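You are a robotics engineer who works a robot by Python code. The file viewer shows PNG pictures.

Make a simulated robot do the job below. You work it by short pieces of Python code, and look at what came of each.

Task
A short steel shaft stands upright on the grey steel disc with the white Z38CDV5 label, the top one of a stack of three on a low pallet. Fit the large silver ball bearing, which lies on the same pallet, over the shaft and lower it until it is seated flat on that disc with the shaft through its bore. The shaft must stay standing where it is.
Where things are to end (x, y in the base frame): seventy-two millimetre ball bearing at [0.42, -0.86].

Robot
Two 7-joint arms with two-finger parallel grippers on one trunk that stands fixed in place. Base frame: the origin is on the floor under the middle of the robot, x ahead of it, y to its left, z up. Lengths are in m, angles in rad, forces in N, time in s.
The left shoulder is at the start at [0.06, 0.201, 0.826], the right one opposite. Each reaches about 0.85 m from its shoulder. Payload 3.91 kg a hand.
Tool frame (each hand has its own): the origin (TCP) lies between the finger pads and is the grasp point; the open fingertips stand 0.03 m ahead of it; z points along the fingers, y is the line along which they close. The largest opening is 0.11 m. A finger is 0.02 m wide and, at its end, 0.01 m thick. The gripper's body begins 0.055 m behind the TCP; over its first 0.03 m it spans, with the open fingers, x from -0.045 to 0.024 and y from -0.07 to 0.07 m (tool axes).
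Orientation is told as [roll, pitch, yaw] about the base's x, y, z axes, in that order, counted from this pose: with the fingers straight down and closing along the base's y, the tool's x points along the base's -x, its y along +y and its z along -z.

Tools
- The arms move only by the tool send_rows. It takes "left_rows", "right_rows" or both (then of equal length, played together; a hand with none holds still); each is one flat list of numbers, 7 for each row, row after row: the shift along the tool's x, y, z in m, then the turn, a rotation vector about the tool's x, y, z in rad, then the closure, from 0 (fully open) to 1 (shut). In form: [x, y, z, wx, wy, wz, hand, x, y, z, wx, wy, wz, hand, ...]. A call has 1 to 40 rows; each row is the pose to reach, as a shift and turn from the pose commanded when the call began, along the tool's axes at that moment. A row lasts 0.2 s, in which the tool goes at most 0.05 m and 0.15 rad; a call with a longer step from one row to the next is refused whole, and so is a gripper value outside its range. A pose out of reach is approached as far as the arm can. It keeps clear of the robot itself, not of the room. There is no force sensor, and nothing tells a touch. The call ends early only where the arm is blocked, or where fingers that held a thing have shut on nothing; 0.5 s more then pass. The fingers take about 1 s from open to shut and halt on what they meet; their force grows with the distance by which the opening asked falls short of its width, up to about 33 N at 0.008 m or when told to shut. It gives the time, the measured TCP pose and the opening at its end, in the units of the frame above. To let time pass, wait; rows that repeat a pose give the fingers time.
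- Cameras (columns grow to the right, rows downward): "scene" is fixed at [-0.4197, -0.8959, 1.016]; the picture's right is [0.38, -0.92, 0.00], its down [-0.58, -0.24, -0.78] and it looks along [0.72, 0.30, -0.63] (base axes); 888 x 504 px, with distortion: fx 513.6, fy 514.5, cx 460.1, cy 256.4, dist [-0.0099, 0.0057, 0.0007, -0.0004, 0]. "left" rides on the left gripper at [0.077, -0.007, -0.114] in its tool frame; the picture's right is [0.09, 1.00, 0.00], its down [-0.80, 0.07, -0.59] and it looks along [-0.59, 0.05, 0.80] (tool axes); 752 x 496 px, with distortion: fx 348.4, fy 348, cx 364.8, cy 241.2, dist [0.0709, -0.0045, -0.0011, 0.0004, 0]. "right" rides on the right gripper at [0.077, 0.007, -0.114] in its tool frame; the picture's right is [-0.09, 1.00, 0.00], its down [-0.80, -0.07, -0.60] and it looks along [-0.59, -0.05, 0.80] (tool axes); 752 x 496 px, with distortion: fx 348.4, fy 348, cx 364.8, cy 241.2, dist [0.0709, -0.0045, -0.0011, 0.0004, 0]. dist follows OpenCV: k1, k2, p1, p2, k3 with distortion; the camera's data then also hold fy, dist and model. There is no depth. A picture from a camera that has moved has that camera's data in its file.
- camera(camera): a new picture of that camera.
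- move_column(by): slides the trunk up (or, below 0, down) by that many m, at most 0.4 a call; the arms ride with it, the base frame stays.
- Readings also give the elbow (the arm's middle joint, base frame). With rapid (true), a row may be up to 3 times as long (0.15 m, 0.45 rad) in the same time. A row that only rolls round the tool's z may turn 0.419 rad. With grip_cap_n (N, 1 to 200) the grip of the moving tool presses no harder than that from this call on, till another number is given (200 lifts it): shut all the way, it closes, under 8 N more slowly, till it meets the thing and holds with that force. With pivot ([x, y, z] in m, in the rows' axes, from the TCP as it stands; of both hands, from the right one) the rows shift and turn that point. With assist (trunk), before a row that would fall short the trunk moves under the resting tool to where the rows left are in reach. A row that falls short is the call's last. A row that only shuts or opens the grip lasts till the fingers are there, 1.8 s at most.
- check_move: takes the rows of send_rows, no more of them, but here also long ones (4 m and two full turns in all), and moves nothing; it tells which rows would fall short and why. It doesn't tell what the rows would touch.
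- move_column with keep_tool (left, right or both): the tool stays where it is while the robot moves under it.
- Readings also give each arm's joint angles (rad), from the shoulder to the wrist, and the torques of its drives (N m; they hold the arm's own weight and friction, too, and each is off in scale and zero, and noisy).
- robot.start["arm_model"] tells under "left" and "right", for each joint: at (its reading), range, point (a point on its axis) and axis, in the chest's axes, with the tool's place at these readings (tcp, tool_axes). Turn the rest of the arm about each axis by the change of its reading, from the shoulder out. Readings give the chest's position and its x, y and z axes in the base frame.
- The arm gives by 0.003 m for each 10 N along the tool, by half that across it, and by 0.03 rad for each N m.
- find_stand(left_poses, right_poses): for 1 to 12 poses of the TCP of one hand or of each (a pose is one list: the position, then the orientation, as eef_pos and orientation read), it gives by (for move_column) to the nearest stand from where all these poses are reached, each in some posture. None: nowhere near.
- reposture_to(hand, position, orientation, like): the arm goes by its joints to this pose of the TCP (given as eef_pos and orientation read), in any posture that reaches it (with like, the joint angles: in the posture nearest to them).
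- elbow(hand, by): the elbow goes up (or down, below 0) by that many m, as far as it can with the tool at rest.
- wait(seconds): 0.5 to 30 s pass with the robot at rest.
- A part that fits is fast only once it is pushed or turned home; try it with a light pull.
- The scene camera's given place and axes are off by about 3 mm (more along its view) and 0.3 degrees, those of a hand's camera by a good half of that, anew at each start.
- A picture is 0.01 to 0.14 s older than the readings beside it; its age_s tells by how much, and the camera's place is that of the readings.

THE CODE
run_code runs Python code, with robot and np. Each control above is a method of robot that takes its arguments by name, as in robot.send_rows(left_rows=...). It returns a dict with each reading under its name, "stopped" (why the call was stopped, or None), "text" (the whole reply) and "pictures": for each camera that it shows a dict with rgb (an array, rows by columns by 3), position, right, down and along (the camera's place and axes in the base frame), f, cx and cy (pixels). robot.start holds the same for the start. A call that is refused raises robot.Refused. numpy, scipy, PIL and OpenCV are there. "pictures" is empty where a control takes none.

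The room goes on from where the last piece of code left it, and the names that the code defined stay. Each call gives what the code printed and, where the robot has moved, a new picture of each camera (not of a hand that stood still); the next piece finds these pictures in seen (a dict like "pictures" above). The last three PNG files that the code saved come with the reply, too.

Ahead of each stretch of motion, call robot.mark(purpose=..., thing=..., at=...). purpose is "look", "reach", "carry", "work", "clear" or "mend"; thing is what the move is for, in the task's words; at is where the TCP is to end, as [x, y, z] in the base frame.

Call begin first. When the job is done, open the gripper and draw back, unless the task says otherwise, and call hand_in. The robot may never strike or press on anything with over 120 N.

Request:
begin()

```text
The code runs in /workdir/runs/start0.
time: 0.0
left_eef_pos: [0.4422, -0.0485, 0.6592]
left_orientation: [0.0, 0.002, 0.0]
left_width: 0.11
left_joint angles: [-0.63, 0.927, -0.082, 1.583, -0.304, 0.85, 0.801]
left_joint torques: [-4.82, -14.68, 1.67, -4.96, 0.03, -0.13, 0.0]
left_elbow: [0.2789, 0.1215, 1.0721]
right_eef_pos: [0.0686, -0.5863, 0.5724]
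right_orientation: [0.002, 0.0, -0.002]
right_width: 0.11
right_joint angles: [1.524, 0.466, -0.033, 1.868, 0.019, 0.457, -1.566]
right_joint torques: [-1.0, -13.35, -1.13, -4.73, 0.05, -0.16, 0.08]
right_elbow: [0.0663, -0.4448, 1.0603]
trunk travel left (down, up): [-0.27, 0.32]
chest position: [0.0011, -0.0015, 0.8256]
chest axes: [[1.0, 0.0002, -0.0011], [-0.0002, 1.0, 0.0017], [0.0011, -0.0017, 1.0]]
at 0 s; pictures: scene, right, left
```

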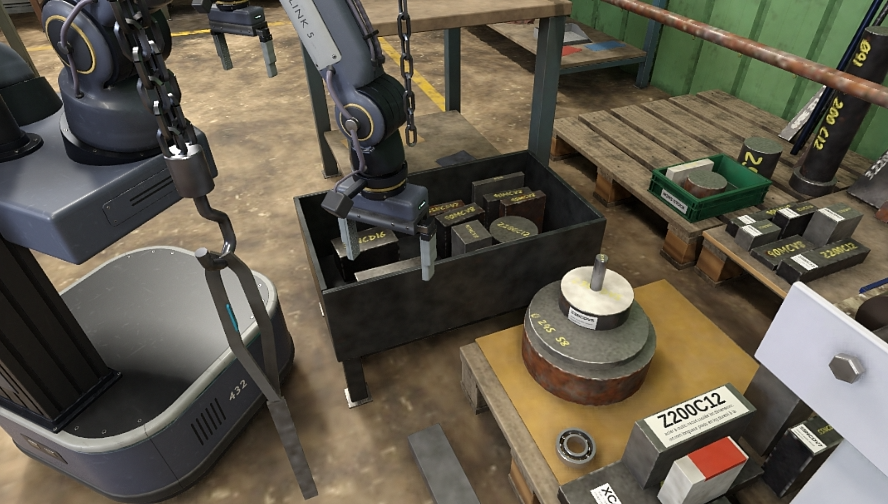

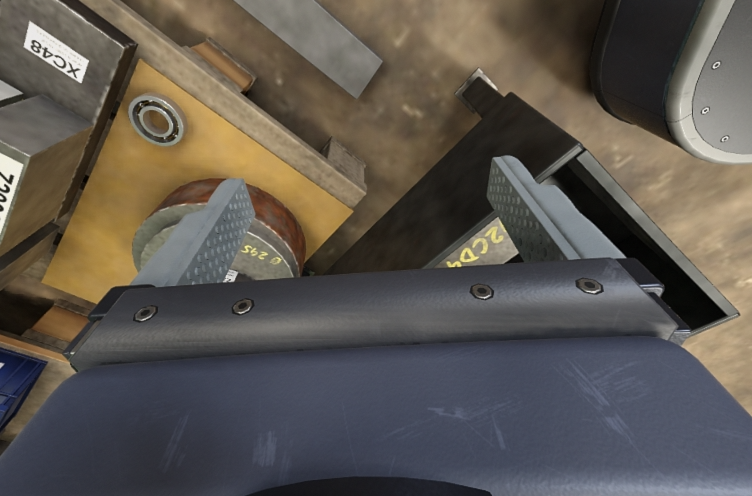

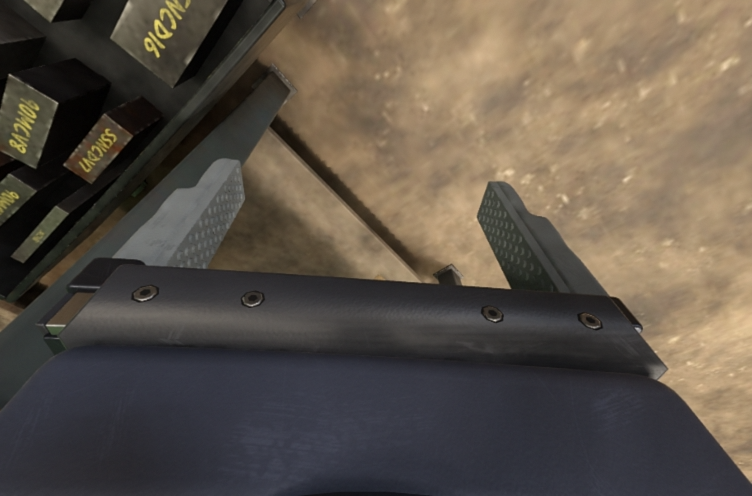

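```python
import cv2
from PIL import Image
S=robot.start
print(S.keys())
for k,p in S['pictures'].items():
    print(k,{a:(b if a!='rgb' else b.shape) for a,b in p.items()})
print(S['arm_model'])
def crop(p,box,s,name):
    im=Image.fromarray(p['rgb']).crop(box); im=im.resize((im.width*s,im.height*s),Image.BICUBIC); im.save(name)
P=S['pictures']
crop(P['scene'],(500,230,700,490),4,'a.png')
crop(P['right'],(100,70,320,300),4,'b.png')
```

```text
dict_keys(['stopped', 'text', 'time', 'left_eef_pos', 'left_orientation', 'left_width', 'left_joint angles', 'left_joint torques', 'left_elbow', 'right_eef_pos', 'right_orientation', 'right_width', 'right_joint angles', 'right_joint torques', 'right_elbow', 'trunk travel left (down, up)', 'chest position', 'chest axes', 'pictures', 'arm_model'])
scene {'position': array([-0.4197, -0.8959,  1.016 ]), 'right': array([ 0.381 , -0.9246,  0.    ]), 'down': array([-0.5788, -0.2385, -0.7798]), 'along': array([ 0.721 ,  0.2971, -0.626 ]), 'f': 513.6, 'cx': 460.1, 'cy': 256.4, 'fy': 514.5, 'dist': array([-0.0099,  0.0057,  0.0007, -0.0004,  0.    ]), 'model': 'radial', 'age_s': 0.034, 'rgb': (504, 888, 3)}
right {'position': array([-0.0076, -0.58  ,  0.6869]), 'right': array([0.0874, 0.9961, 0.0019]), 'down': array([ 0.801 , -0.0714,  0.5943]), 'along': array([ 0.5922, -0.0504, -0.8041]), 'f': 348.4, 'cx': 364.8, 'cy': 241.2, 'fy': 348.0, 'dist': array([ 0.0709, -0.0045, -0.0011,  0.0004,  0.    ]), 'model': 'radial', 'age_s': 0.024, 'rgb': (496, 752, 3)}
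left {'position': array([ 0.3651, -0.0558,  0.7741]), 'right': array([-8.880e-02,  9.961e-01,  7.000e-04]), 'down': array([0.8015, 0.071 , 0.5937]), 'along': array([ 0.5913,  0.0533, -0.8047]), 'f': 348.4, 'cx': 364.8, 'cy': 241.2, 'fy': 348.0, 'dist': array([ 0.0709, -0.0045, -0.0011,  0.0004,  0.    ]), 'model': 'radial', 'age_s': 0.049, 'rgb': (496, 752, 3)}
{'left': {'at': [-0.63006, 0.92764, -0.08168, 1.58232, -0.30316, 0.8498, 0.80058], 'range': [[-2.25147, 2.25147], [-1.46608, 2.05949], [-2.56563, 2.56563], [0.03491, 2.6529], [-2.86234, 2.86234], [-2.00713, 2.00713], [-3.00197, 3.00197]], 'point': [[0.0592, 0.1473, -0.1511], [0.059, 0.2028, 0.0], [0.1245, 0.1788, 0.0736], [0.2773, 0.123, 0.2454], [0.3297, 0.069, 0.1797], [0.4409, -0.0457, 0.0402], [0.441, -0.0459, -0.0298]], 'axis': [[-0.0011, 0.3445, 0.9388], [0.5895, 0.7585, -0.2776], [-0.6457, 0.236, -0.7262], [0.548, 0.8056, -0.2254], [-0.5244, 0.5407, 0.6578], [0.7175, 0.6965, -0.0005], [-0.0018, 0.0026, 1.0]], 'slides': [False, False, False, False, False, False, False], 'tcp': [0.4413, -0.0462, -0.1648], 'tool_axes': [[-1.0, -0.0003, -0.0018], [-0.0003, 1.0, -0.0026], [0.0018, -0.0026, -1.0]]}, 'right': {'at': [1.52315, 0.46618, -0.03386, 1.86715, 0.0192, 0.4578, -1.56626], 'range': [[-2.25147, 2.25147], [-1.46608, 2.05949], [-2.56563, 2.56563], [0.03491, 2.6529], [-2.86234, 2.86234], [-2.00713, 2.00713], [-3.00197, 3.00197]], 'point': [[0.0592, -0.1451, -0.1507], [0.059, -0.2, 0.0006], [0.0611, -0.2738, 0.0702], [0.066, -0.4458, 0.2326], [0.0663, -0.4901, 0.1432], [0.067, -0.5843, -0.0469], [0.0671, -0.5845, -0.1169]], 'axis': [[0.0011, 0.3414, -0.94], [0.9989, 0.0448, 0.0174], [0.0206, -0.727, 0.6864], [0.9998, 0.0216, -0.0072], [0.0032, -0.4441, -0.896], [1.0, 0.0044, 0.0013], [0.0013, -0.0023, -1.0]], 'slides':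 [False, False, False, False, False, False, False], 'tcp': [0.0673, -0.5848, -0.2519], 'tool_axes': [[-1.0, 0.0, -0.0013], [0.0, 1.0, -0.0023], [0.0013, -0.0023, -1.0]]}}
at 0 s; pictures: a.png, b.png
```

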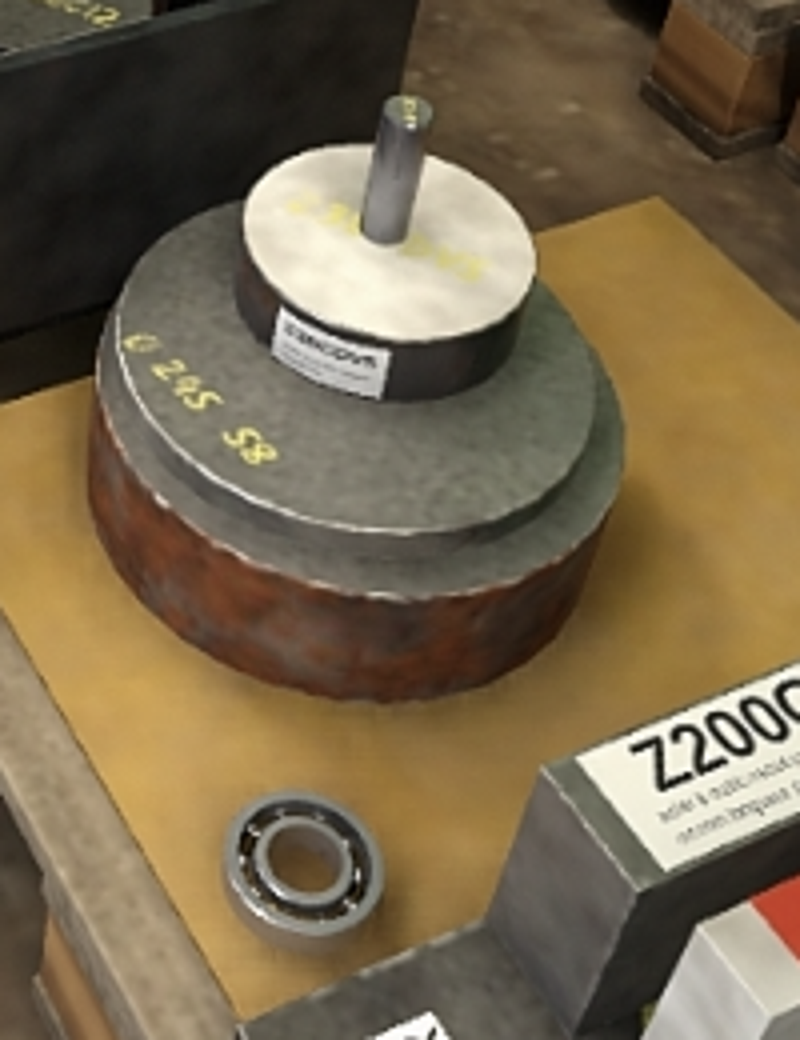

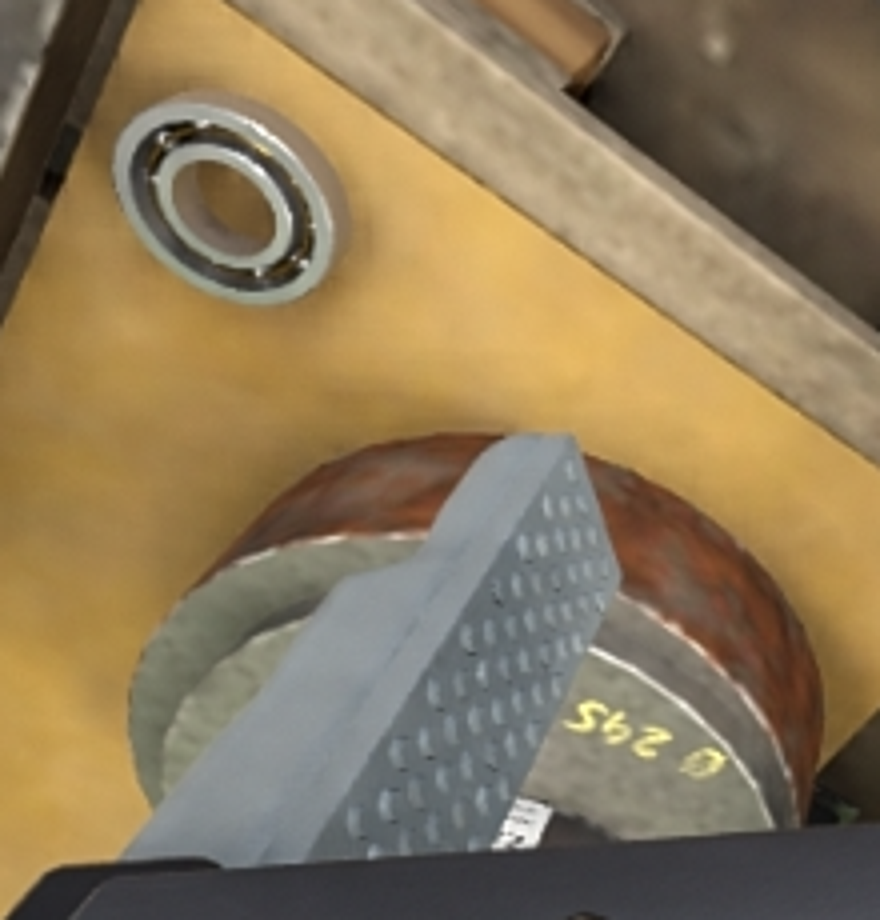

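```python
from scipy.spatial.transform import Rotation as Rot
from scipy.optimize import least_squares
def Kof(p): return np.array([[p['f'],0,p['cx']],[0,p['fy'],p['cy']],[0,0,1.]])
def Rof(p):
    R=np.array([p['right'],p['down'],p['along']]).T
    u,s,v=np.linalg.svd(R); return u@v
def ray(p,uv):
    n=cv2.undistortPoints(np.array(uv,float).reshape(-1,1,2),Kof(p),np.array(p['dist'],float)).reshape(-1,2)
    d=(Rof(p)@np.c_[n,np.ones(len(n))].T).T
    d/=np.linalg.norm(d,axis=1)[:,None]
    return d[0] if np.ndim(uv)==1 else d
def proj(p,X):
    X=np.atleast_2d(np.array(X,float)); c=(X-p['position'])@Rof(p)
    uv,_=cv2.projectPoints(c,np.zeros(3),np.zeros(3),Kof(p),np.array(p['dist'],float))
    return uv.reshape(-1,2)
def onz(p,uv,z):
    d=ray(p,uv); o=np.array(p['position'])
    return o+d*((z-o[2])/d[...,2])[...,None] if d.ndim==2 else o+d*(z-o[2])/d[2]
def tri(obs):
    A=np.zeros((3,3));b=np.zeros(3)
    for p,uv in obs:
        d=ray(p,uv);M=np.eye(3)-np.outer(d,d);A+=M;b+=M@p['position']
    X=np.linalg.solve(A,b)
    return X,[np.linalg.norm(np.cross(X-p['position'],ray(p,uv))) for p,uv in obs]
def uc(x,y,box,s): return (box[0]+(x+.5)/s-.5, box[1]+(y+.5)/s-.5)
sc,rc=P['scene'],P['right']
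B1=(500,230);B2=(100,70)
print(tri([(sc,uc(304,860,B1,4)),(rc,uc(224,204,B2,4))]))
for z in [0.15,0.16,0.17,0.18]:
    print(z,onz(sc,uc(223,860,B1,4),z),onz(sc,uc(385,865,B1,4),z))
for z in [0.28,0.3,0.32,0.34,0.36]:
    print(z,onz(sc,uc(384,231,B1,4),z),onz(sc,uc(388,241,B1,4),z))
for z in [.36,.38,.4,.42]:
    print(z,onz(sc,uc(408,111,B1,4),z))
```

```text
(array([ 0.13393709, -0.89431738,  0.16685566]), [np.float64(0.00048351682652834324), np.float64(0.0004835168265283866)])
0.15 [ 0.13119364 -0.85979499  0.15      ] [ 0.15716197 -0.92973614  0.15      ]
0.16 [ 0.12483228 -0.8602119   0.16      ] [ 0.15050075 -0.92934542  0.16      ]
0.17 [ 0.11847092 -0.86062882  0.17      ] [ 0.14383953 -0.9289547   0.17      ]
0.18 [ 0.11210956 -0.86104574  0.18      ] [ 0.1371783  -0.92856399  0.18      ]
0.28 [ 0.44078503 -0.85374603  0.28      ] [ 0.43371155 -0.85720615  0.28      ]
0.3 [ 0.41740229 -0.85489152  0.3       ] [ 0.41052102 -0.85825761  0.3       ]
0.32 [ 0.39401954 -0.85603701  0.32      ] [ 0.38733049 -0.85930908  0.32      ]
0.34 [ 0.37063679 -0.8571825   0.34      ] [ 0.36413996 -0.86036054  0.34      ]
0.36 [ 0.34725405 -0.85832799  0.36      ] [ 0.34094943 -0.861412    0.36      ]
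0.36 [ 0.44286642 -0.8523847   0.36      ]
0.38 [ 0.41656866 -0.85371139  0.38      ]
0.4 [ 0.39027091 -0.85503807  0.4       ]
0.42 [ 0.36397315 -0.85636476  0.42      ]
at 0 s; pictures: none, as the robot has not moved
```

```python
crop(sc,(280,0,480,290),4,'a.png')
crop(sc,(100,0,340,300),4,'b.png')
crop(sc,(520,360,800,504),4,'c.png')
for t in [.4,.5,.6,.7,.8,1,1.2]:
    print(t, sc['position']+t*ray(sc,(411,145)), sc['position']+t*ray(sc,(215,250)))
```

```text
0.4 [-0.10442636 -0.72571919  0.83812077] [-0.2225748  -0.62813968  0.79363529]
0.5 [-0.02560794 -0.68317399  0.79365096] [-0.17329349 -0.5611996   0.73804411]
0.6 [ 0.05321047 -0.64062878  0.74918115] [-0.12401219 -0.49425952  0.68245293]
0.7 [ 0.13202888 -0.59808358  0.70471134] [-0.07473089 -0.42731945  0.62686175]
0.8 [ 0.21084729 -0.55553838  0.66024154] [-0.02544959 -0.36037937  0.57127057]
1 [ 0.36848411 -0.47044797  0.57130192] [ 0.07311301 -0.22649921  0.46008821]
1.2 [ 0.52612093 -0.38535757  0.48236231] [ 0.17167561 -0.09261905  0.34890586]
at 0 s; pictures: a.png, b.png, c.png
```

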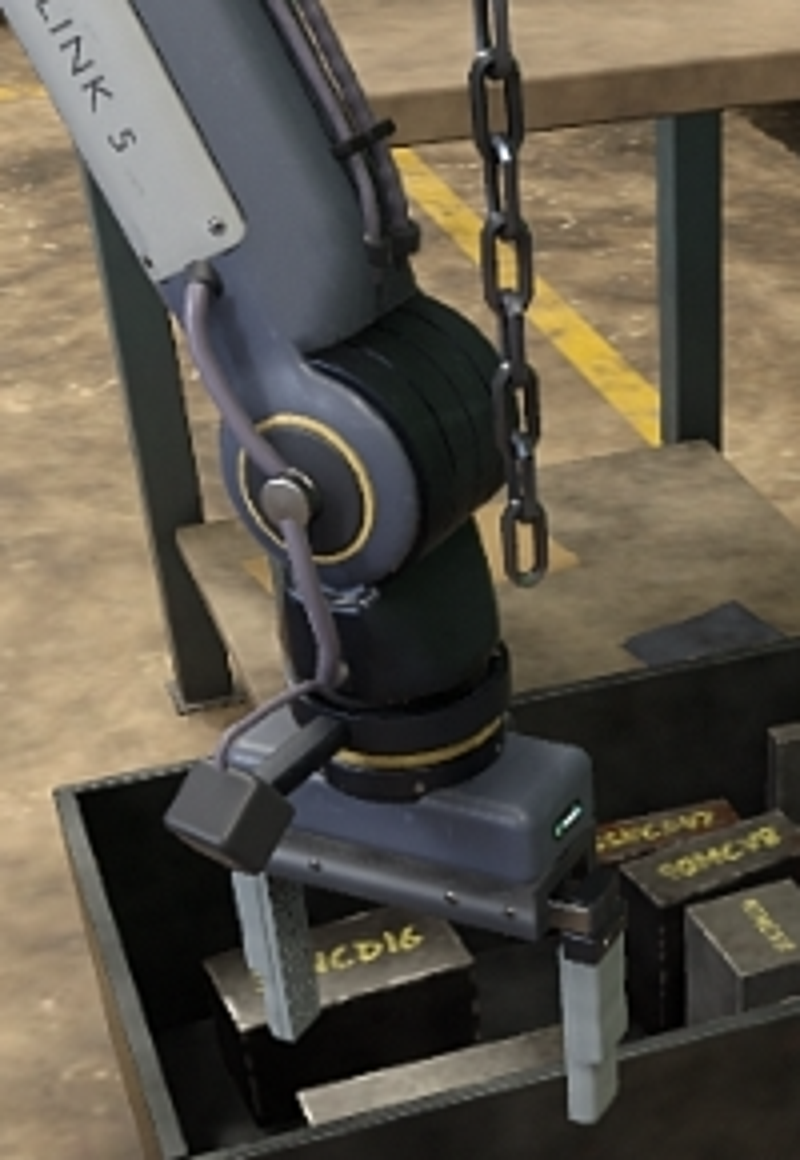

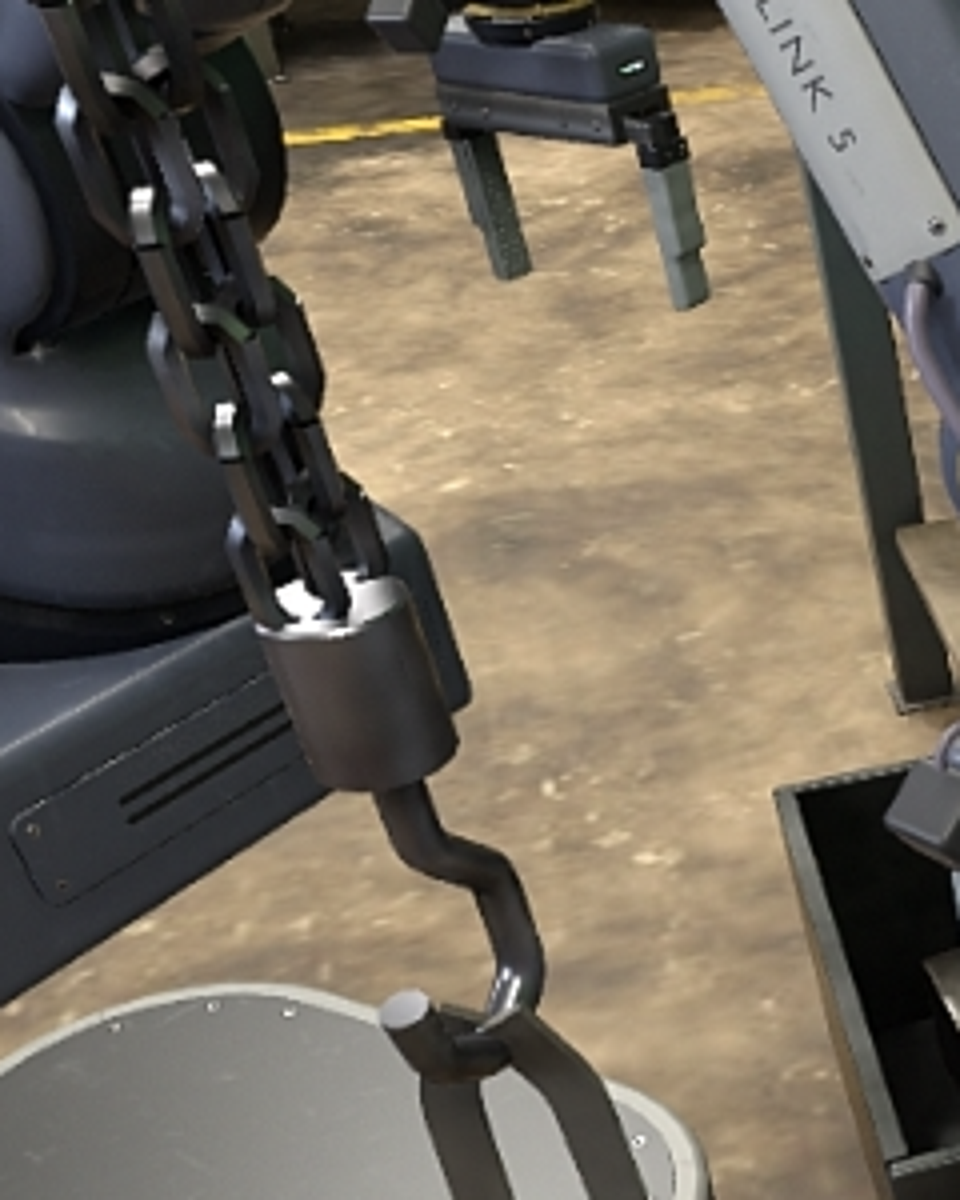

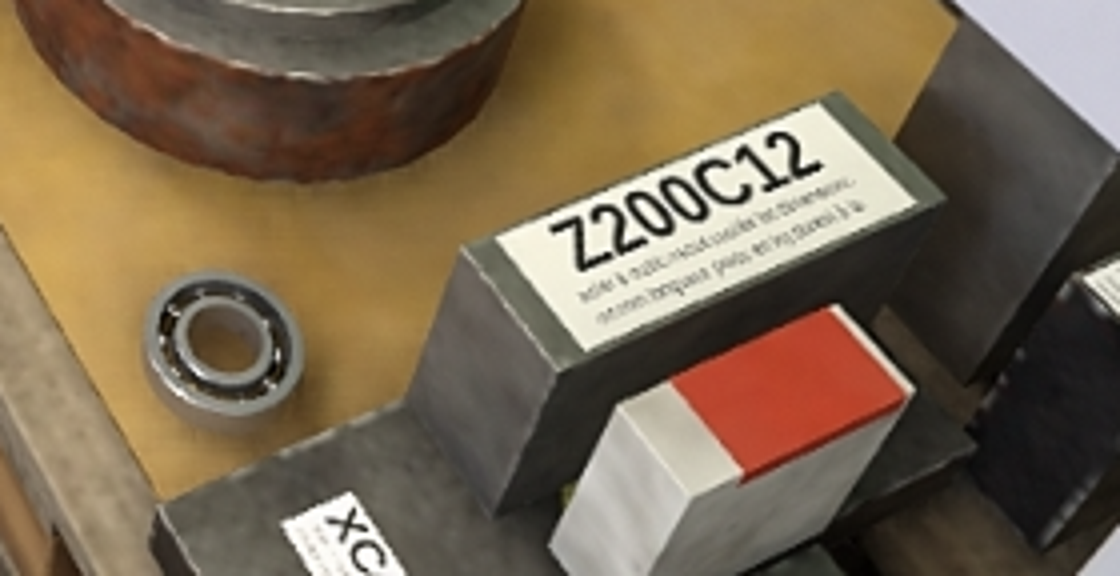

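```python
im=Image.fromarray((255*(sc['rgb']/255.)**0.5).astype(np.uint8)).crop((385,60,435,150)).resize((600,1080),Image.BICUBIC); im.save('a.png')
crop(rc,(0,0,220,320),4,'b.png')
C=(520,360)
# XC48 corner
print(tri([(sc,uc(160,505,C,4)),(rc,(136,45))]))
for z in [.17,.18,.19,.2]:
    print(z,onz(sc,uc(160,505,C,4),z),onz(sc,uc(405,402,C,4),z))
for z in [.26,.28,.3,.32]:
    print(z,onz(sc,uc(465,247,C,4),z),onz(sc,uc(835,92,C,4),z))
import itertools
for yaw in [-1.57,-1.2,-0.9,-0.6,-0.3,0,0.3,0.7,1.57]:
    try:
        r=robot.find_stand(right_poses=[[0.134,-0.894,0.18,0,0,yaw],[0.134,-0.894,0.43,0,0,yaw],[0.42,-0.856,0.44,0,0,yaw],[0.42,-0.856,0.33,0,0,yaw]])
        print(yaw,r['text'])
    except Exception as e: print(yaw,e)
```

```text
(array([ 0.04662273, -0.88300183,  0.15968758]), [np.float64(0.0056042672589832684), np.float64(0.0056042672589830264)])
0.17 [ 0.04619967 -0.88628925  0.17      ] [ 0.13302138 -0.97507842  0.17      ]
0.18 [ 0.04069258 -0.88640285  0.18      ] [ 0.12648803 -0.9741425   0.18      ]
0.19 [ 0.0351855  -0.88651645  0.19      ] [ 0.11995468 -0.97320659  0.19      ]
0.2 [ 0.02967841 -0.88663006  0.2       ] [ 0.11342133 -0.97227067  0.2       ]
0.26 [ 0.15467092 -0.97917174  0.26      ] [ 0.29994397 -1.12327243  0.26      ]
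0.28 [ 0.13947592 -0.97696878  0.28      ] [ 0.28090577 -1.11725729  0.28      ]
0.3 [ 0.12428092 -0.97476582  0.3       ] [ 0.26186757 -1.11124215  0.3       ]
0.32 [ 0.10908593 -0.97256287  0.32      ] [ 0.24282937 -1.105227    0.32      ]
-1.57 by: None
-1.2 by: None
-0.9 by: None
-0.6 by: None
-0.3 by: None
0 by: None
0.3 by: None
0.7 by: None
1.57 by: None
at 0 s; pictures: scene, a.png, b.png
```

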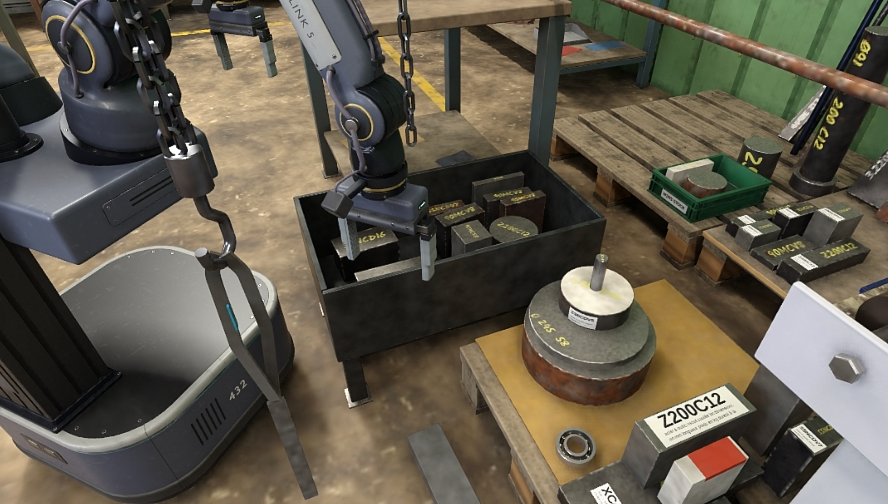

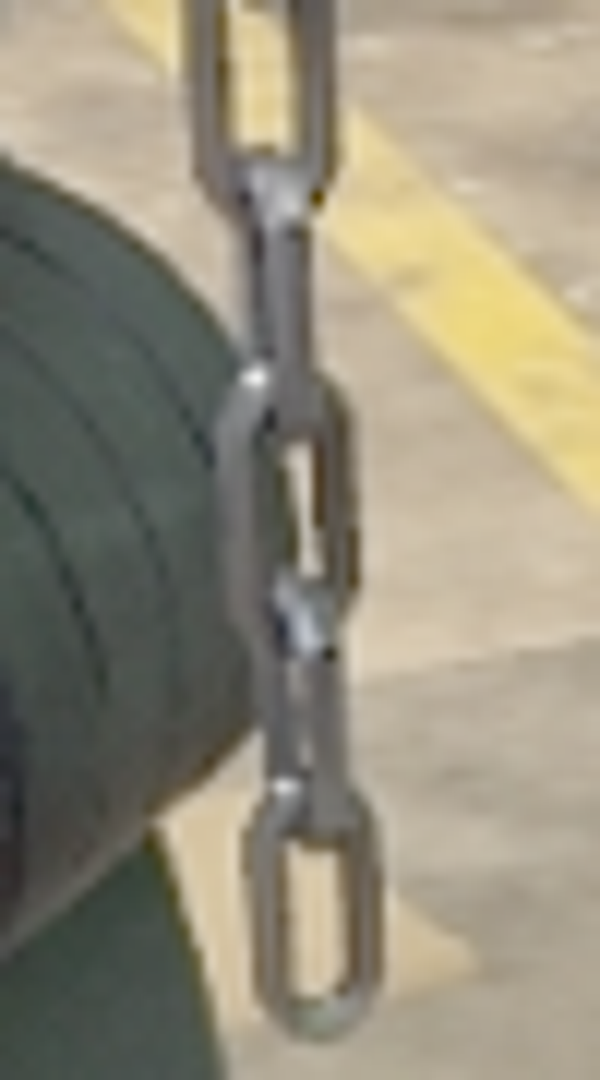

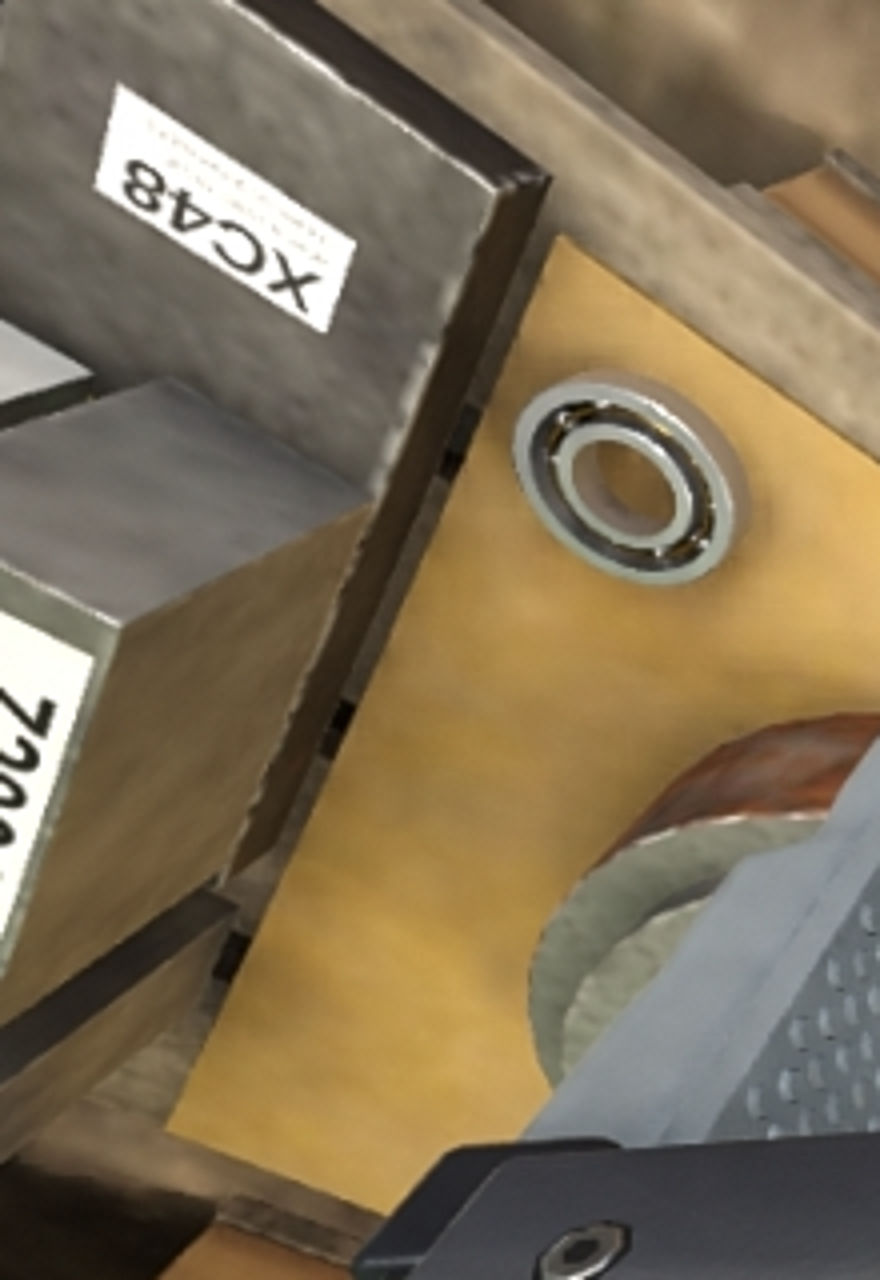

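```python
lc=P['left']
D=(0,0)
print('XC48 top corner',tri([(sc,uc(160,505,C,4)),(rc,uc(497,190,D,4))]))
print('Z block foot',tri([(sc,uc(405,402,C,4)),(rc,uc(372,500,D,4))]))
print('Z block top',tri([(sc,uc(465,247,C,4)),(rc,uc(120,625,D,4))]))
print('board corner',tri([(sc,(475,339)),(rc,(353,211))]))
print('bin near corner top',tri([(sc,(323,292)),(rc,(583,148))]))
print('bin left corner top',tri([(sc,(294,197)),(rc,(739,315))]))
print('table leg floor',onz(sc,(330,177),0.),onz(lc,(283,80),0.), onz(lc,(448,272),0.))
for uv in [(607,220),(530,150)]: print(onz(sc,uv,0.33))
# circles of the stack
def fitc(obs,x0):
    def res(x):
        out=[]
        for p,uv in obs:
            X=onz(p,np.array(uv),x[2]); out+=list(np.hypot(X[:,0]-x[0],X[:,1]-x[1])-x[3])
        return out
    r=least_squares(res,x0); return r.x,np.std(r.fun)
low=[uc(x,y,B1,4) for x,y in [(97,385),(115,445),(160,502),(230,553),(320,588),(400,598),(480,588),(560,548),(610,490),(626,430)]]
lowr=[uc(x,y,B2,4) for x,y in [(130,720),(150,645),(200,583),(260,550),(340,536),(420,536),(630,603),(700,655),(770,740)]]
print('low',fitc([(sc,low),(rc,lowr)],[.38,-.85,.23,.135]))
mid=[uc(x,y,B1,4) for x,y in [(117,330),(135,400),(185,462),(260,510),(370,535),(470,525),(550,480),(594,400),(150,250),(200,213)]]
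midr=[uc(x,y,B2,4) for x,y in [(165,745),(200,675),(250,637),(300,620),(600,653),(680,705),(740,765),(773,825)]]
print('mid',fitc([(sc,mid),(rc,midr)],[.38,-.85,.26,.12]))
AM=S['arm_model']['right']
def fk(q,chest,full=False):
    T=np.eye(4);pts=[]
    for i in range(7):
        a=np.array(AM['axis'][i]);a/=np.linalg.norm(a);p=np.array(AM['point'][i])
        pts.append(T[:3,:3]@p+T[:3,3]+chest)
        R=Rot.from_rotvec(a*(q[i]-AM['at'][i])).as_matrix()
        Ti=np.eye(4);Ti[:3,:3]=R;Ti[:3,3]=p-R@p;T=T@Ti
    pos=T[:3,:3]@np.array(AM['tcp'])+T[:3,3]+chest
    R=T[:3,:3]@np.array(AM['tool_axes']).T
    return (pos,R,pts) if full else (pos,R)
print(fk(S['right_joint angles'],np.array(S['chest position']),True))
```

```text
XC48 top corner (array([ 0.04279064, -0.88603332,  0.17518491]), [np.float64(0.00057964631318856), np.float64(0.0005796463131884239)])
Z block foot (array([ 0.13009195, -0.97502737,  0.17646551]), [np.float64(0.0011924320920671345), np.float64(0.0011924320920670684)])
Z block top (array([ 0.13086632, -0.97558039,  0.29040001]), [np.float64(0.000599835012894247), np.float64(0.0005998350128941688)])
board corner (array([ 0.31796918, -0.62860525,  0.14983984]), [np.float64(0.0006172439263594028), np.float64(0.0006172439263594564)])
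bin near corner top (array([ 0.14540816, -0.38051473,  0.35255974]), [np.float64(0.000632608445328094), np.float64(0.0006326084453281425)])
bin left corner top (array([ 0.39838948, -0.12783153,  0.35634625]), [np.float64(7.628475481739562e-05), np.float64(7.628475481736777e-05)])
table leg floor [1.0150259  0.24632913 0.        ] [ 0.54346888 -0.20606693  0.        ] [1.0246782  0.24915985 0.        ]
[ 0.6273819  -0.83673405  0.33      ]
[ 0.89862012 -0.57028565  0.33      ]
low (array([ 0.36579823, -0.86017742,  0.23506029,  0.13278397]), np.float64(0.001360673505801609))
mid (array([ 0.37251833, -0.85326816,  0.25521856,  0.12083403]), np.float64(0.0013350370404095866))
(array([ 0.06837808, -0.58609481,  0.57364721]), array([[-9.99999614e-01,  3.00164934e-04,  1.53935400e-03],
       [ 2.99440590e-04,  9.99999692e-01, -2.41223751e-03],
       [-1.54007666e-03, -2.41177616e-03, -9.99999396e-01]]), [array([ 0.0603, -0.1466,  0.6749]), array([ 0.06010004, -0.20149998,  0.82620001]), array([ 0.0621605 , -0.2752892 ,  0.89581262]), array([ 0.06696838, -0.44726403,  1.05824203]), array([ 0.06728778, -0.49150254,  0.96881165]), array([ 0.06802902, -0.58557179,  0.77864707]), array([ 0.06814577, -0.58577965,  0.70864712])])
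at 0 s; pictures: none, as the robot has not moved
```

```python
R0=np.diag([-1.,1,-1])
def Rtool(yaw,th): # lean: fingers point toward tool +x side (camera on top)
    return Rot.from_euler('z',yaw).as_matrix()@R0@Rot.from_euler('y',th).as_matrix()
def rpy(R): return Rot.from_matrix(R@R0.T).as_euler('xyz')
def Rrpy(o): return Rot.from_euler('xyz',o).as_matrix()@R0
rng=np.array(AM['range'])
def ik(pos,R,chest,q0,w=1e-3):
    def res(q):
        p,Rq=fk(q,chest)
        return np.r_[p-pos,0.3*Rot.from_matrix(Rq@R.T).as_rotvec(),w*(q-q0)]
    r=least_squares(res,np.clip(q0,rng[:,0]+.06,rng[:,1]-.06),bounds=(rng[:,0]+.05,rng[:,1]-.05))
    return r.x,np.linalg.norm(r.fun[:6])
np.set_printoptions(precision=4,suppress=True,linewidth=160)
def tcp_for(c,R): # c: place of the fingertip's lowest corner
    return np.array(c)-R@np.array([-0.01,0,0.03])
q0=np.array(S['right_joint angles']);ch=np.array(S['chest position'])+[0,0,-0.22]
d=np.deg2rad
for th in [40,45]:
  for y1,y2 in [(70,90),(80,100)]:
    Ra,Rb=Rtool(d(y1),d(th)),Rtool(d(y2),d(th))
    poses=[(tcp_for([.134,-.894,.151],Ra),Ra),(tcp_for([.134,-.894,.35],Ra),Ra),(tcp_for([.42,-.856,.42],Rb),Rb),(tcp_for([.42,-.856,.30],Rb),Rb)]
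    print(th,y1,y2,Ra[:,2],robot.find_stand(right_poses=[list(p)+list(rpy(R)) for p,R in poses])['text'])
    q=q0.copy();q[6]=-2.6
    for p,R in poses:
        q,e=ik(p,R,ch,q);print('   ',p,q,round(e,4),fk(q,ch,True)[2][3])
```

```text
40 70 90 [-0.2198 -0.604  -0.766 ] by: None
    [ 0.138  -0.8831  0.1804] [ 1.2464  1.4764 -0.5867  0.4829 -0.2077  0.3665 -2.0524] 0.0 [ 0.1675 -0.5122  0.5273]
    [ 0.138  -0.8831  0.3794] [ 1.1233  0.9364 -0.5142  0.9686 -0.2453  0.3891 -2.2328] 0.0 [ 0.1778 -0.5007  0.7108]
    [ 0.42   -0.8444  0.4494] [ 0.8016  1.0478 -0.4772  0.5561 -0.2921  0.7378 -2.3017] 0.0 [ 0.2637 -0.4569  0.6932]
    [ 0.42   -0.8444  0.3294] [ 0.8733  1.3002 -0.4968  0.4094 -0.2959  0.6439 -2.2069] 0.0 [ 0.2693 -0.467   0.6061]
40 80 100 [-0.1116 -0.633  -0.766 ] by: None
    [ 0.136  -0.8826  0.1804] [ 1.2744  1.4222 -0.4987  0.5983 -0.1052  0.1936 -2.377 ] 0.0 [ 0.1579 -0.5191  0.5441]
    [ 0.136  -0.8826  0.3794] [ 1.1964  0.886  -0.4068  1.0391 -0.1546  0.2643 -2.5365] 0.0 [ 0.1558 -0.5036  0.724 ]
    [ 0.418  -0.8446  0.4494] [ 0.8303  0.9783 -0.4108  0.6795 -0.2357  0.5914 -2.5326] 0.0 [ 0.2492 -0.4605  0.7131]
    [ 0.418  -0.8446  0.3294] [ 0.8879  1.2248 -0.4382  0.5625 -0.234   0.4692 -2.4478] 0.0 [ 0.2608 -0.4725  0.6299]
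45 70 90 [-0.2418 -0.6645 -0.7071] by: None
    [ 0.1388 -0.8807  0.1793] [ 1.1677  1.5169 -0.8196  0.5557 -0.1378  0.2736 -1.9   ] 0.0 [ 0.1926 -0.4996  0.5174]
    [ 0.1388 -0.8807  0.3783] [ 1.0224  0.9732 -0.6907  1.041  -0.2161  0.2722 -2.1419] 0.0 [ 0.2057 -0.4906  0.7037]
    [ 0.42   -0.8419  0.4483] [ 0.7161  1.0418 -0.6449  0.6838 -0.2645  0.5958 -2.2166] 0.0 [ 0.2802 -0.4398  0.7013]
    [ 0.42   -0.8419  0.3283] [ 0.7955  1.2973 -0.6812  0.539  -0.2626  0.5086 -2.0876] 0.0 [ 0.2879 -0.4512  0.6129]
45 80 100 [-0.1228 -0.6964 -0.7071] by: None
    [ 0.1365 -0.8801  0.1793] [ 1.1893  1.4654 -0.7319  0.6702  0.0735  0.0732 -2.3286] 0.0 [ 0.1854 -0.5069  0.5332]
    [ 0.1365 -0.8801  0.3783] [ 1.0977  0.9117 -0.5739  1.1158 -0.0451  0.1244 -2.5347] 0.0 [ 0.1818 -0.4958  0.7196]
    [ 0.4175 -0.8421  0.4483] [ 0.7333  0.979  -0.6119  0.8011 -0.128   0.4309 -2.5057] 0.0 [ 0.2685 -0.4424  0.7195]
    [ 0.4175 -0.8421  0.3283] [ 0.8003  1.2356 -0.6558  0.6778 -0.1073  0.3156 -2.3947] 0.0 [ 0.2824 -0.4548  0.6327]
at 0 s; pictures: scene
```

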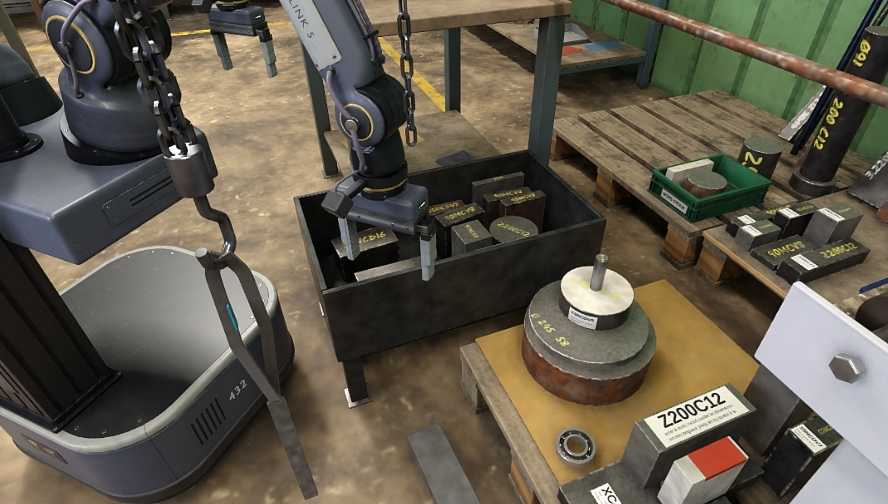

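```python
for th in [40,45,50,55]:
    Ra,Rb=Rtool(d(80),d(th)),Rtool(d(100),d(th))
    poses=[(tcp_for([.134,-.894,.151],Ra),Ra),(tcp_for([.134,-.894,.35],Ra),Ra),(tcp_for([.42,-.856,.41],Rb),Rb),(tcp_for([.42,-.856,.30],Rb),Rb)]
    print(th,[robot.find_stand(right_poses=[[float(v) for v in list(p)+list(rpy(R))]])['text'] for p,R in poses])
cur_p=np.array(S['right_eef_pos']);cur_R=Rrpy(S['right_orientation'])
def row(p,R,g,p0,R0_): return [float(v) for v in np.r_[R0_.T@(p-p0),Rot.from_matrix(R0_.T@R).as_rotvec(),g]]
Ra=Rtool(d(80),d(45))
print(robot.check_move(right_rows=row(tcp_for([.134,-.894,.151+.22],Ra),Ra,0,cur_p,cur_R))['text'])
print(robot.check_move(right_rows=row(tcp_for([.134,-.894,.151],Ra),Ra,0,cur_p,cur_R))['text'])
```

```text
40 ['by: None', 'by: -0.2', 'by: -0.2', 'by: None']
45 ['by: None', 'by: -0.2', 'by: -0.2', 'by: None']
50 ['by: None', 'by: -0.2', 'by: -0.2', 'by: -0.2']
55 ['by: -0.2', 'by: -0.2', 'by: -0.2', 'by: -0.2']
every row is in reach
right hand would fall short: row 1 (row 1: joint 4 at its end (1 is at the shoulder); short by 0.103 m and 0.314 rad; the last pose is in reach with the trunk moved by -0.25 m; with assist the robot looks for a place from which the rows are in reach)
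at 0 s; pictures: scene
```

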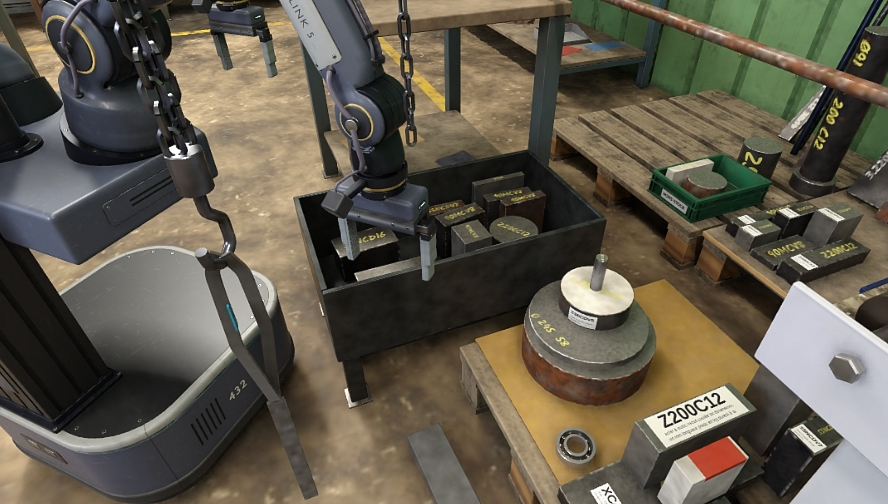

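```python
for dz in [.22,.24]:
  for th in [38,40,42,45]:
    Ra,Rb=Rtool(d(78),d(th)),Rtool(d(98),d(th))
    poses=[(tcp_for([.134,-.88,.24],Ra),Ra),(tcp_for([.134,-.894,.149],Ra),Ra),(tcp_for([.134,-.894,.30],Ra),Ra),(tcp_for([.425,-.86,.42],Rb),Rb),(tcp_for([.425,-.86,.295],Rb),Rb)]
    rows=sum([row(p+[0,0,dz],R,0,cur_p,cur_R) for p,R in poses],[])
    print(dz,th,robot.check_move(right_rows=rows)['text'])
def overlay(p,box,s,ptsets,name,gamma=1.):
    im=np.array(Image.fromarray((255*(p['rgb']/255.)**gamma).astype(np.uint8)).crop(box).resize(((box[2]-box[0])*s,(box[3]-box[1])*s),Image.BICUBIC))
    cols=[(255,0,0),(0,255,0),(0,160,255),(255,0,255),(255,255,0),(0,255,255)]
    for i,X in enumerate(ptsets):
        for u,v in proj(p,X):
            if abs(u)<5000 and abs(v)<5000: cv2.circle(im,(int(round((u-box[0]+.5)*s-.5)),int(round((v-box[1]+.5)*s-.5))),1,cols[i%6],-1)
    Image.fromarray(im).save(name)
def rect(x0,x1,y0,y1,z):
    t=np.linspace(0,1,30)[:,None];c=np.array([[x0,y0,z],[x1,y0,z],[x1,y1,z],[x0,y1,z]])
    return np.vstack([c[i]*(1-t)+c[(i+1)%4]*t for i in range(4)])
overlay(sc,(300,140,460,300),6,[cur_p+rect(-.045,.024,-.07,.07,z)@cur_R.T for z in (-.055,-.085,-.11)]+[cur_p+rect(-.01,.01,s*.055,s*.065,.03)@cur_R.T for s in (1,-1)],'a.png',0.7)
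```

```text
0.22 38 every row is in reach
0.22 40 every row is in reach
0.22 42 every row is in reach
0.22 45 every row is in reach
0.24 38 every row is in reach
0.24 40 every row is in reach
0.24 42 every row is in reach
0.24 45 every row is in reach
at 0 s; pictures: scene, a.png
```

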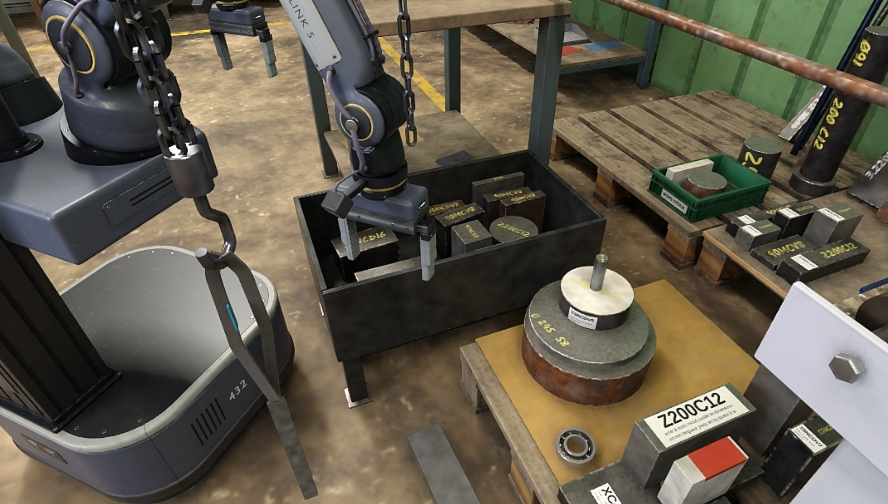

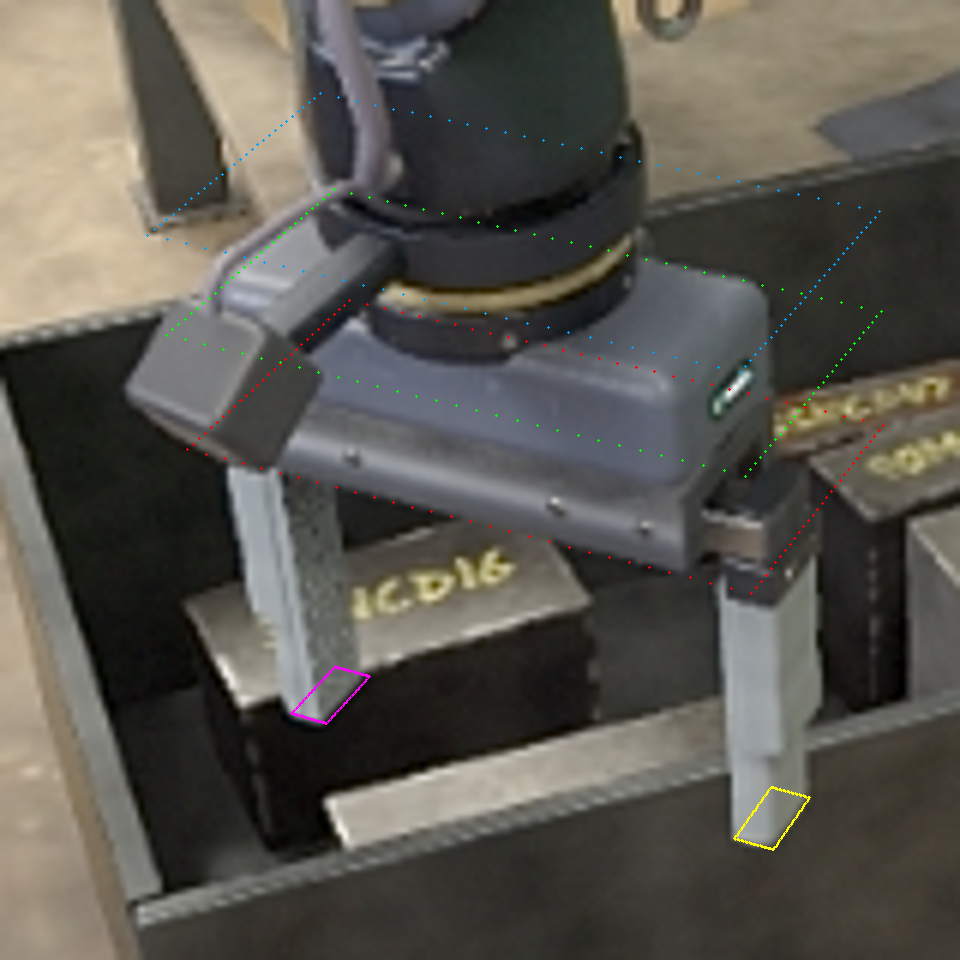

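```python
TH=d(41);Ra=Rtool(d(74),TH)
def state(r): return np.array(r['right_eef_pos']),Rrpy(r['right_orientation'])
def ease(n):
    t=np.arange(1,n+1)/n; return 0.5-0.5*np.cos(np.pi*t)
def line(p0,R0_,p1,R1,g0,g1,n):
    w=Rot.from_matrix(R0_.T@R1).as_rotvec()
    return [(p0+(p1-p0)*s,R0_@Rot.from_rotvec(w*s).as_matrix(),g0+(g1-g0)*s) for s in ease(n)]
def rows_of(path,p0,R0_): return sum([row(p,R,g,p0,R0_) for p,R,g in path],[])
pre=tcp_for([.136,-.887,.205],Ra)
robot.mark(purpose='reach',thing='large silver ball bearing',at=[float(v) for v in tcp_for([.134,-.894,.151],Ra)])
r=robot.move_column(by=-0.23);print(r['text'])
p0,Rc=state(r)
rows=rows_of(line(p0,Rc,pre,Ra,0,.16,17),p0,Rc)
c=robot.check_move(right_rows=rows)['text'];print(c)
if r['stopped'] is None and c.startswith('every'):
    r=robot.send_rows(right_rows=rows);print(r['text']);print(pre,rpy(Ra))
```

```text
time: 3.1
left_eef_pos: [0.4426, -0.0486, 0.432]
left_orientation: [0.001, 0.003, 0.0]
left_width: 0.11
left_joint angles: [-0.632, 0.925, -0.082, 1.58, -0.302, 0.855, 0.801]
left_joint torques: [-5.18, -15.28, 1.85, -5.23, 0.0, -0.06, -0.06]
left_elbow: [0.2811, 0.1208, 0.8419]
right_eef_pos: [0.0678, -0.5869, 0.3431]
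right_orientation: [0.002, 0.0, -0.002]
right_width: 0.11
right_joint angles: [1.524, 0.463, -0.033, 1.866, 0.016, 0.464, -1.564]
right_joint torques: [-0.28, -13.89, -0.87, -4.76, 0.12, 0.01, 0.07]
right_elbow: [0.0663, -0.4459, 0.8305]
trunk travel left (down, up): [-0.04, 0.55]
chest position: [0.0008, -0.0009, 0.5943]
chest axes: [[1.0, 0.0, -0.0012], [0.0, 1.0, 0.0017], [0.0012, -0.0017, 1.0]]
every row is in reach
time: 6.8
left_eef_pos: [0.4422, -0.0485, 0.4299]
left_orientation: [0.001, 0.003, 0.0]
left_width: 0.11
left_joint angles: [-0.632, 0.929, -0.082, 1.581, -0.302, 0.85, 0.801]
left_joint torques: [-4.7, -14.4, 1.89, -4.78, 0.05, -0.06, -0.01]
left_elbow: [0.2788, 0.1187, 0.8418]
right_eef_pos: [0.1417, -0.8739, 0.2326]
right_orientation: [0.002, 0.718, 1.293]
right_width: 0.093
right_joint angles: [1.213, 1.208, -0.408, 0.848, -0.702, 0.229, -1.806]
right_joint torques: [-2.64, -19.63, -2.92, -6.2, -0.05, -0.38, 0.15]
right_elbow: [0.1707, -0.5199, 0.608]
right joints allow a turn about the tool's z of: [6.109, -1.396]
trunk travel left (down, up): [-0.04, 0.55]
chest position: [0.0016, -0.0022, 0.5959]
chest axes: [[1.0, 0.0, -0.0015], [0.0, 1.0, 0.0021], [0.0015, -0.0021, 1.0]]
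[ 0.1393 -0.8753  0.2342] [0.     0.7156 1.2915]
at 7 s; pictures: scene, right, left
```

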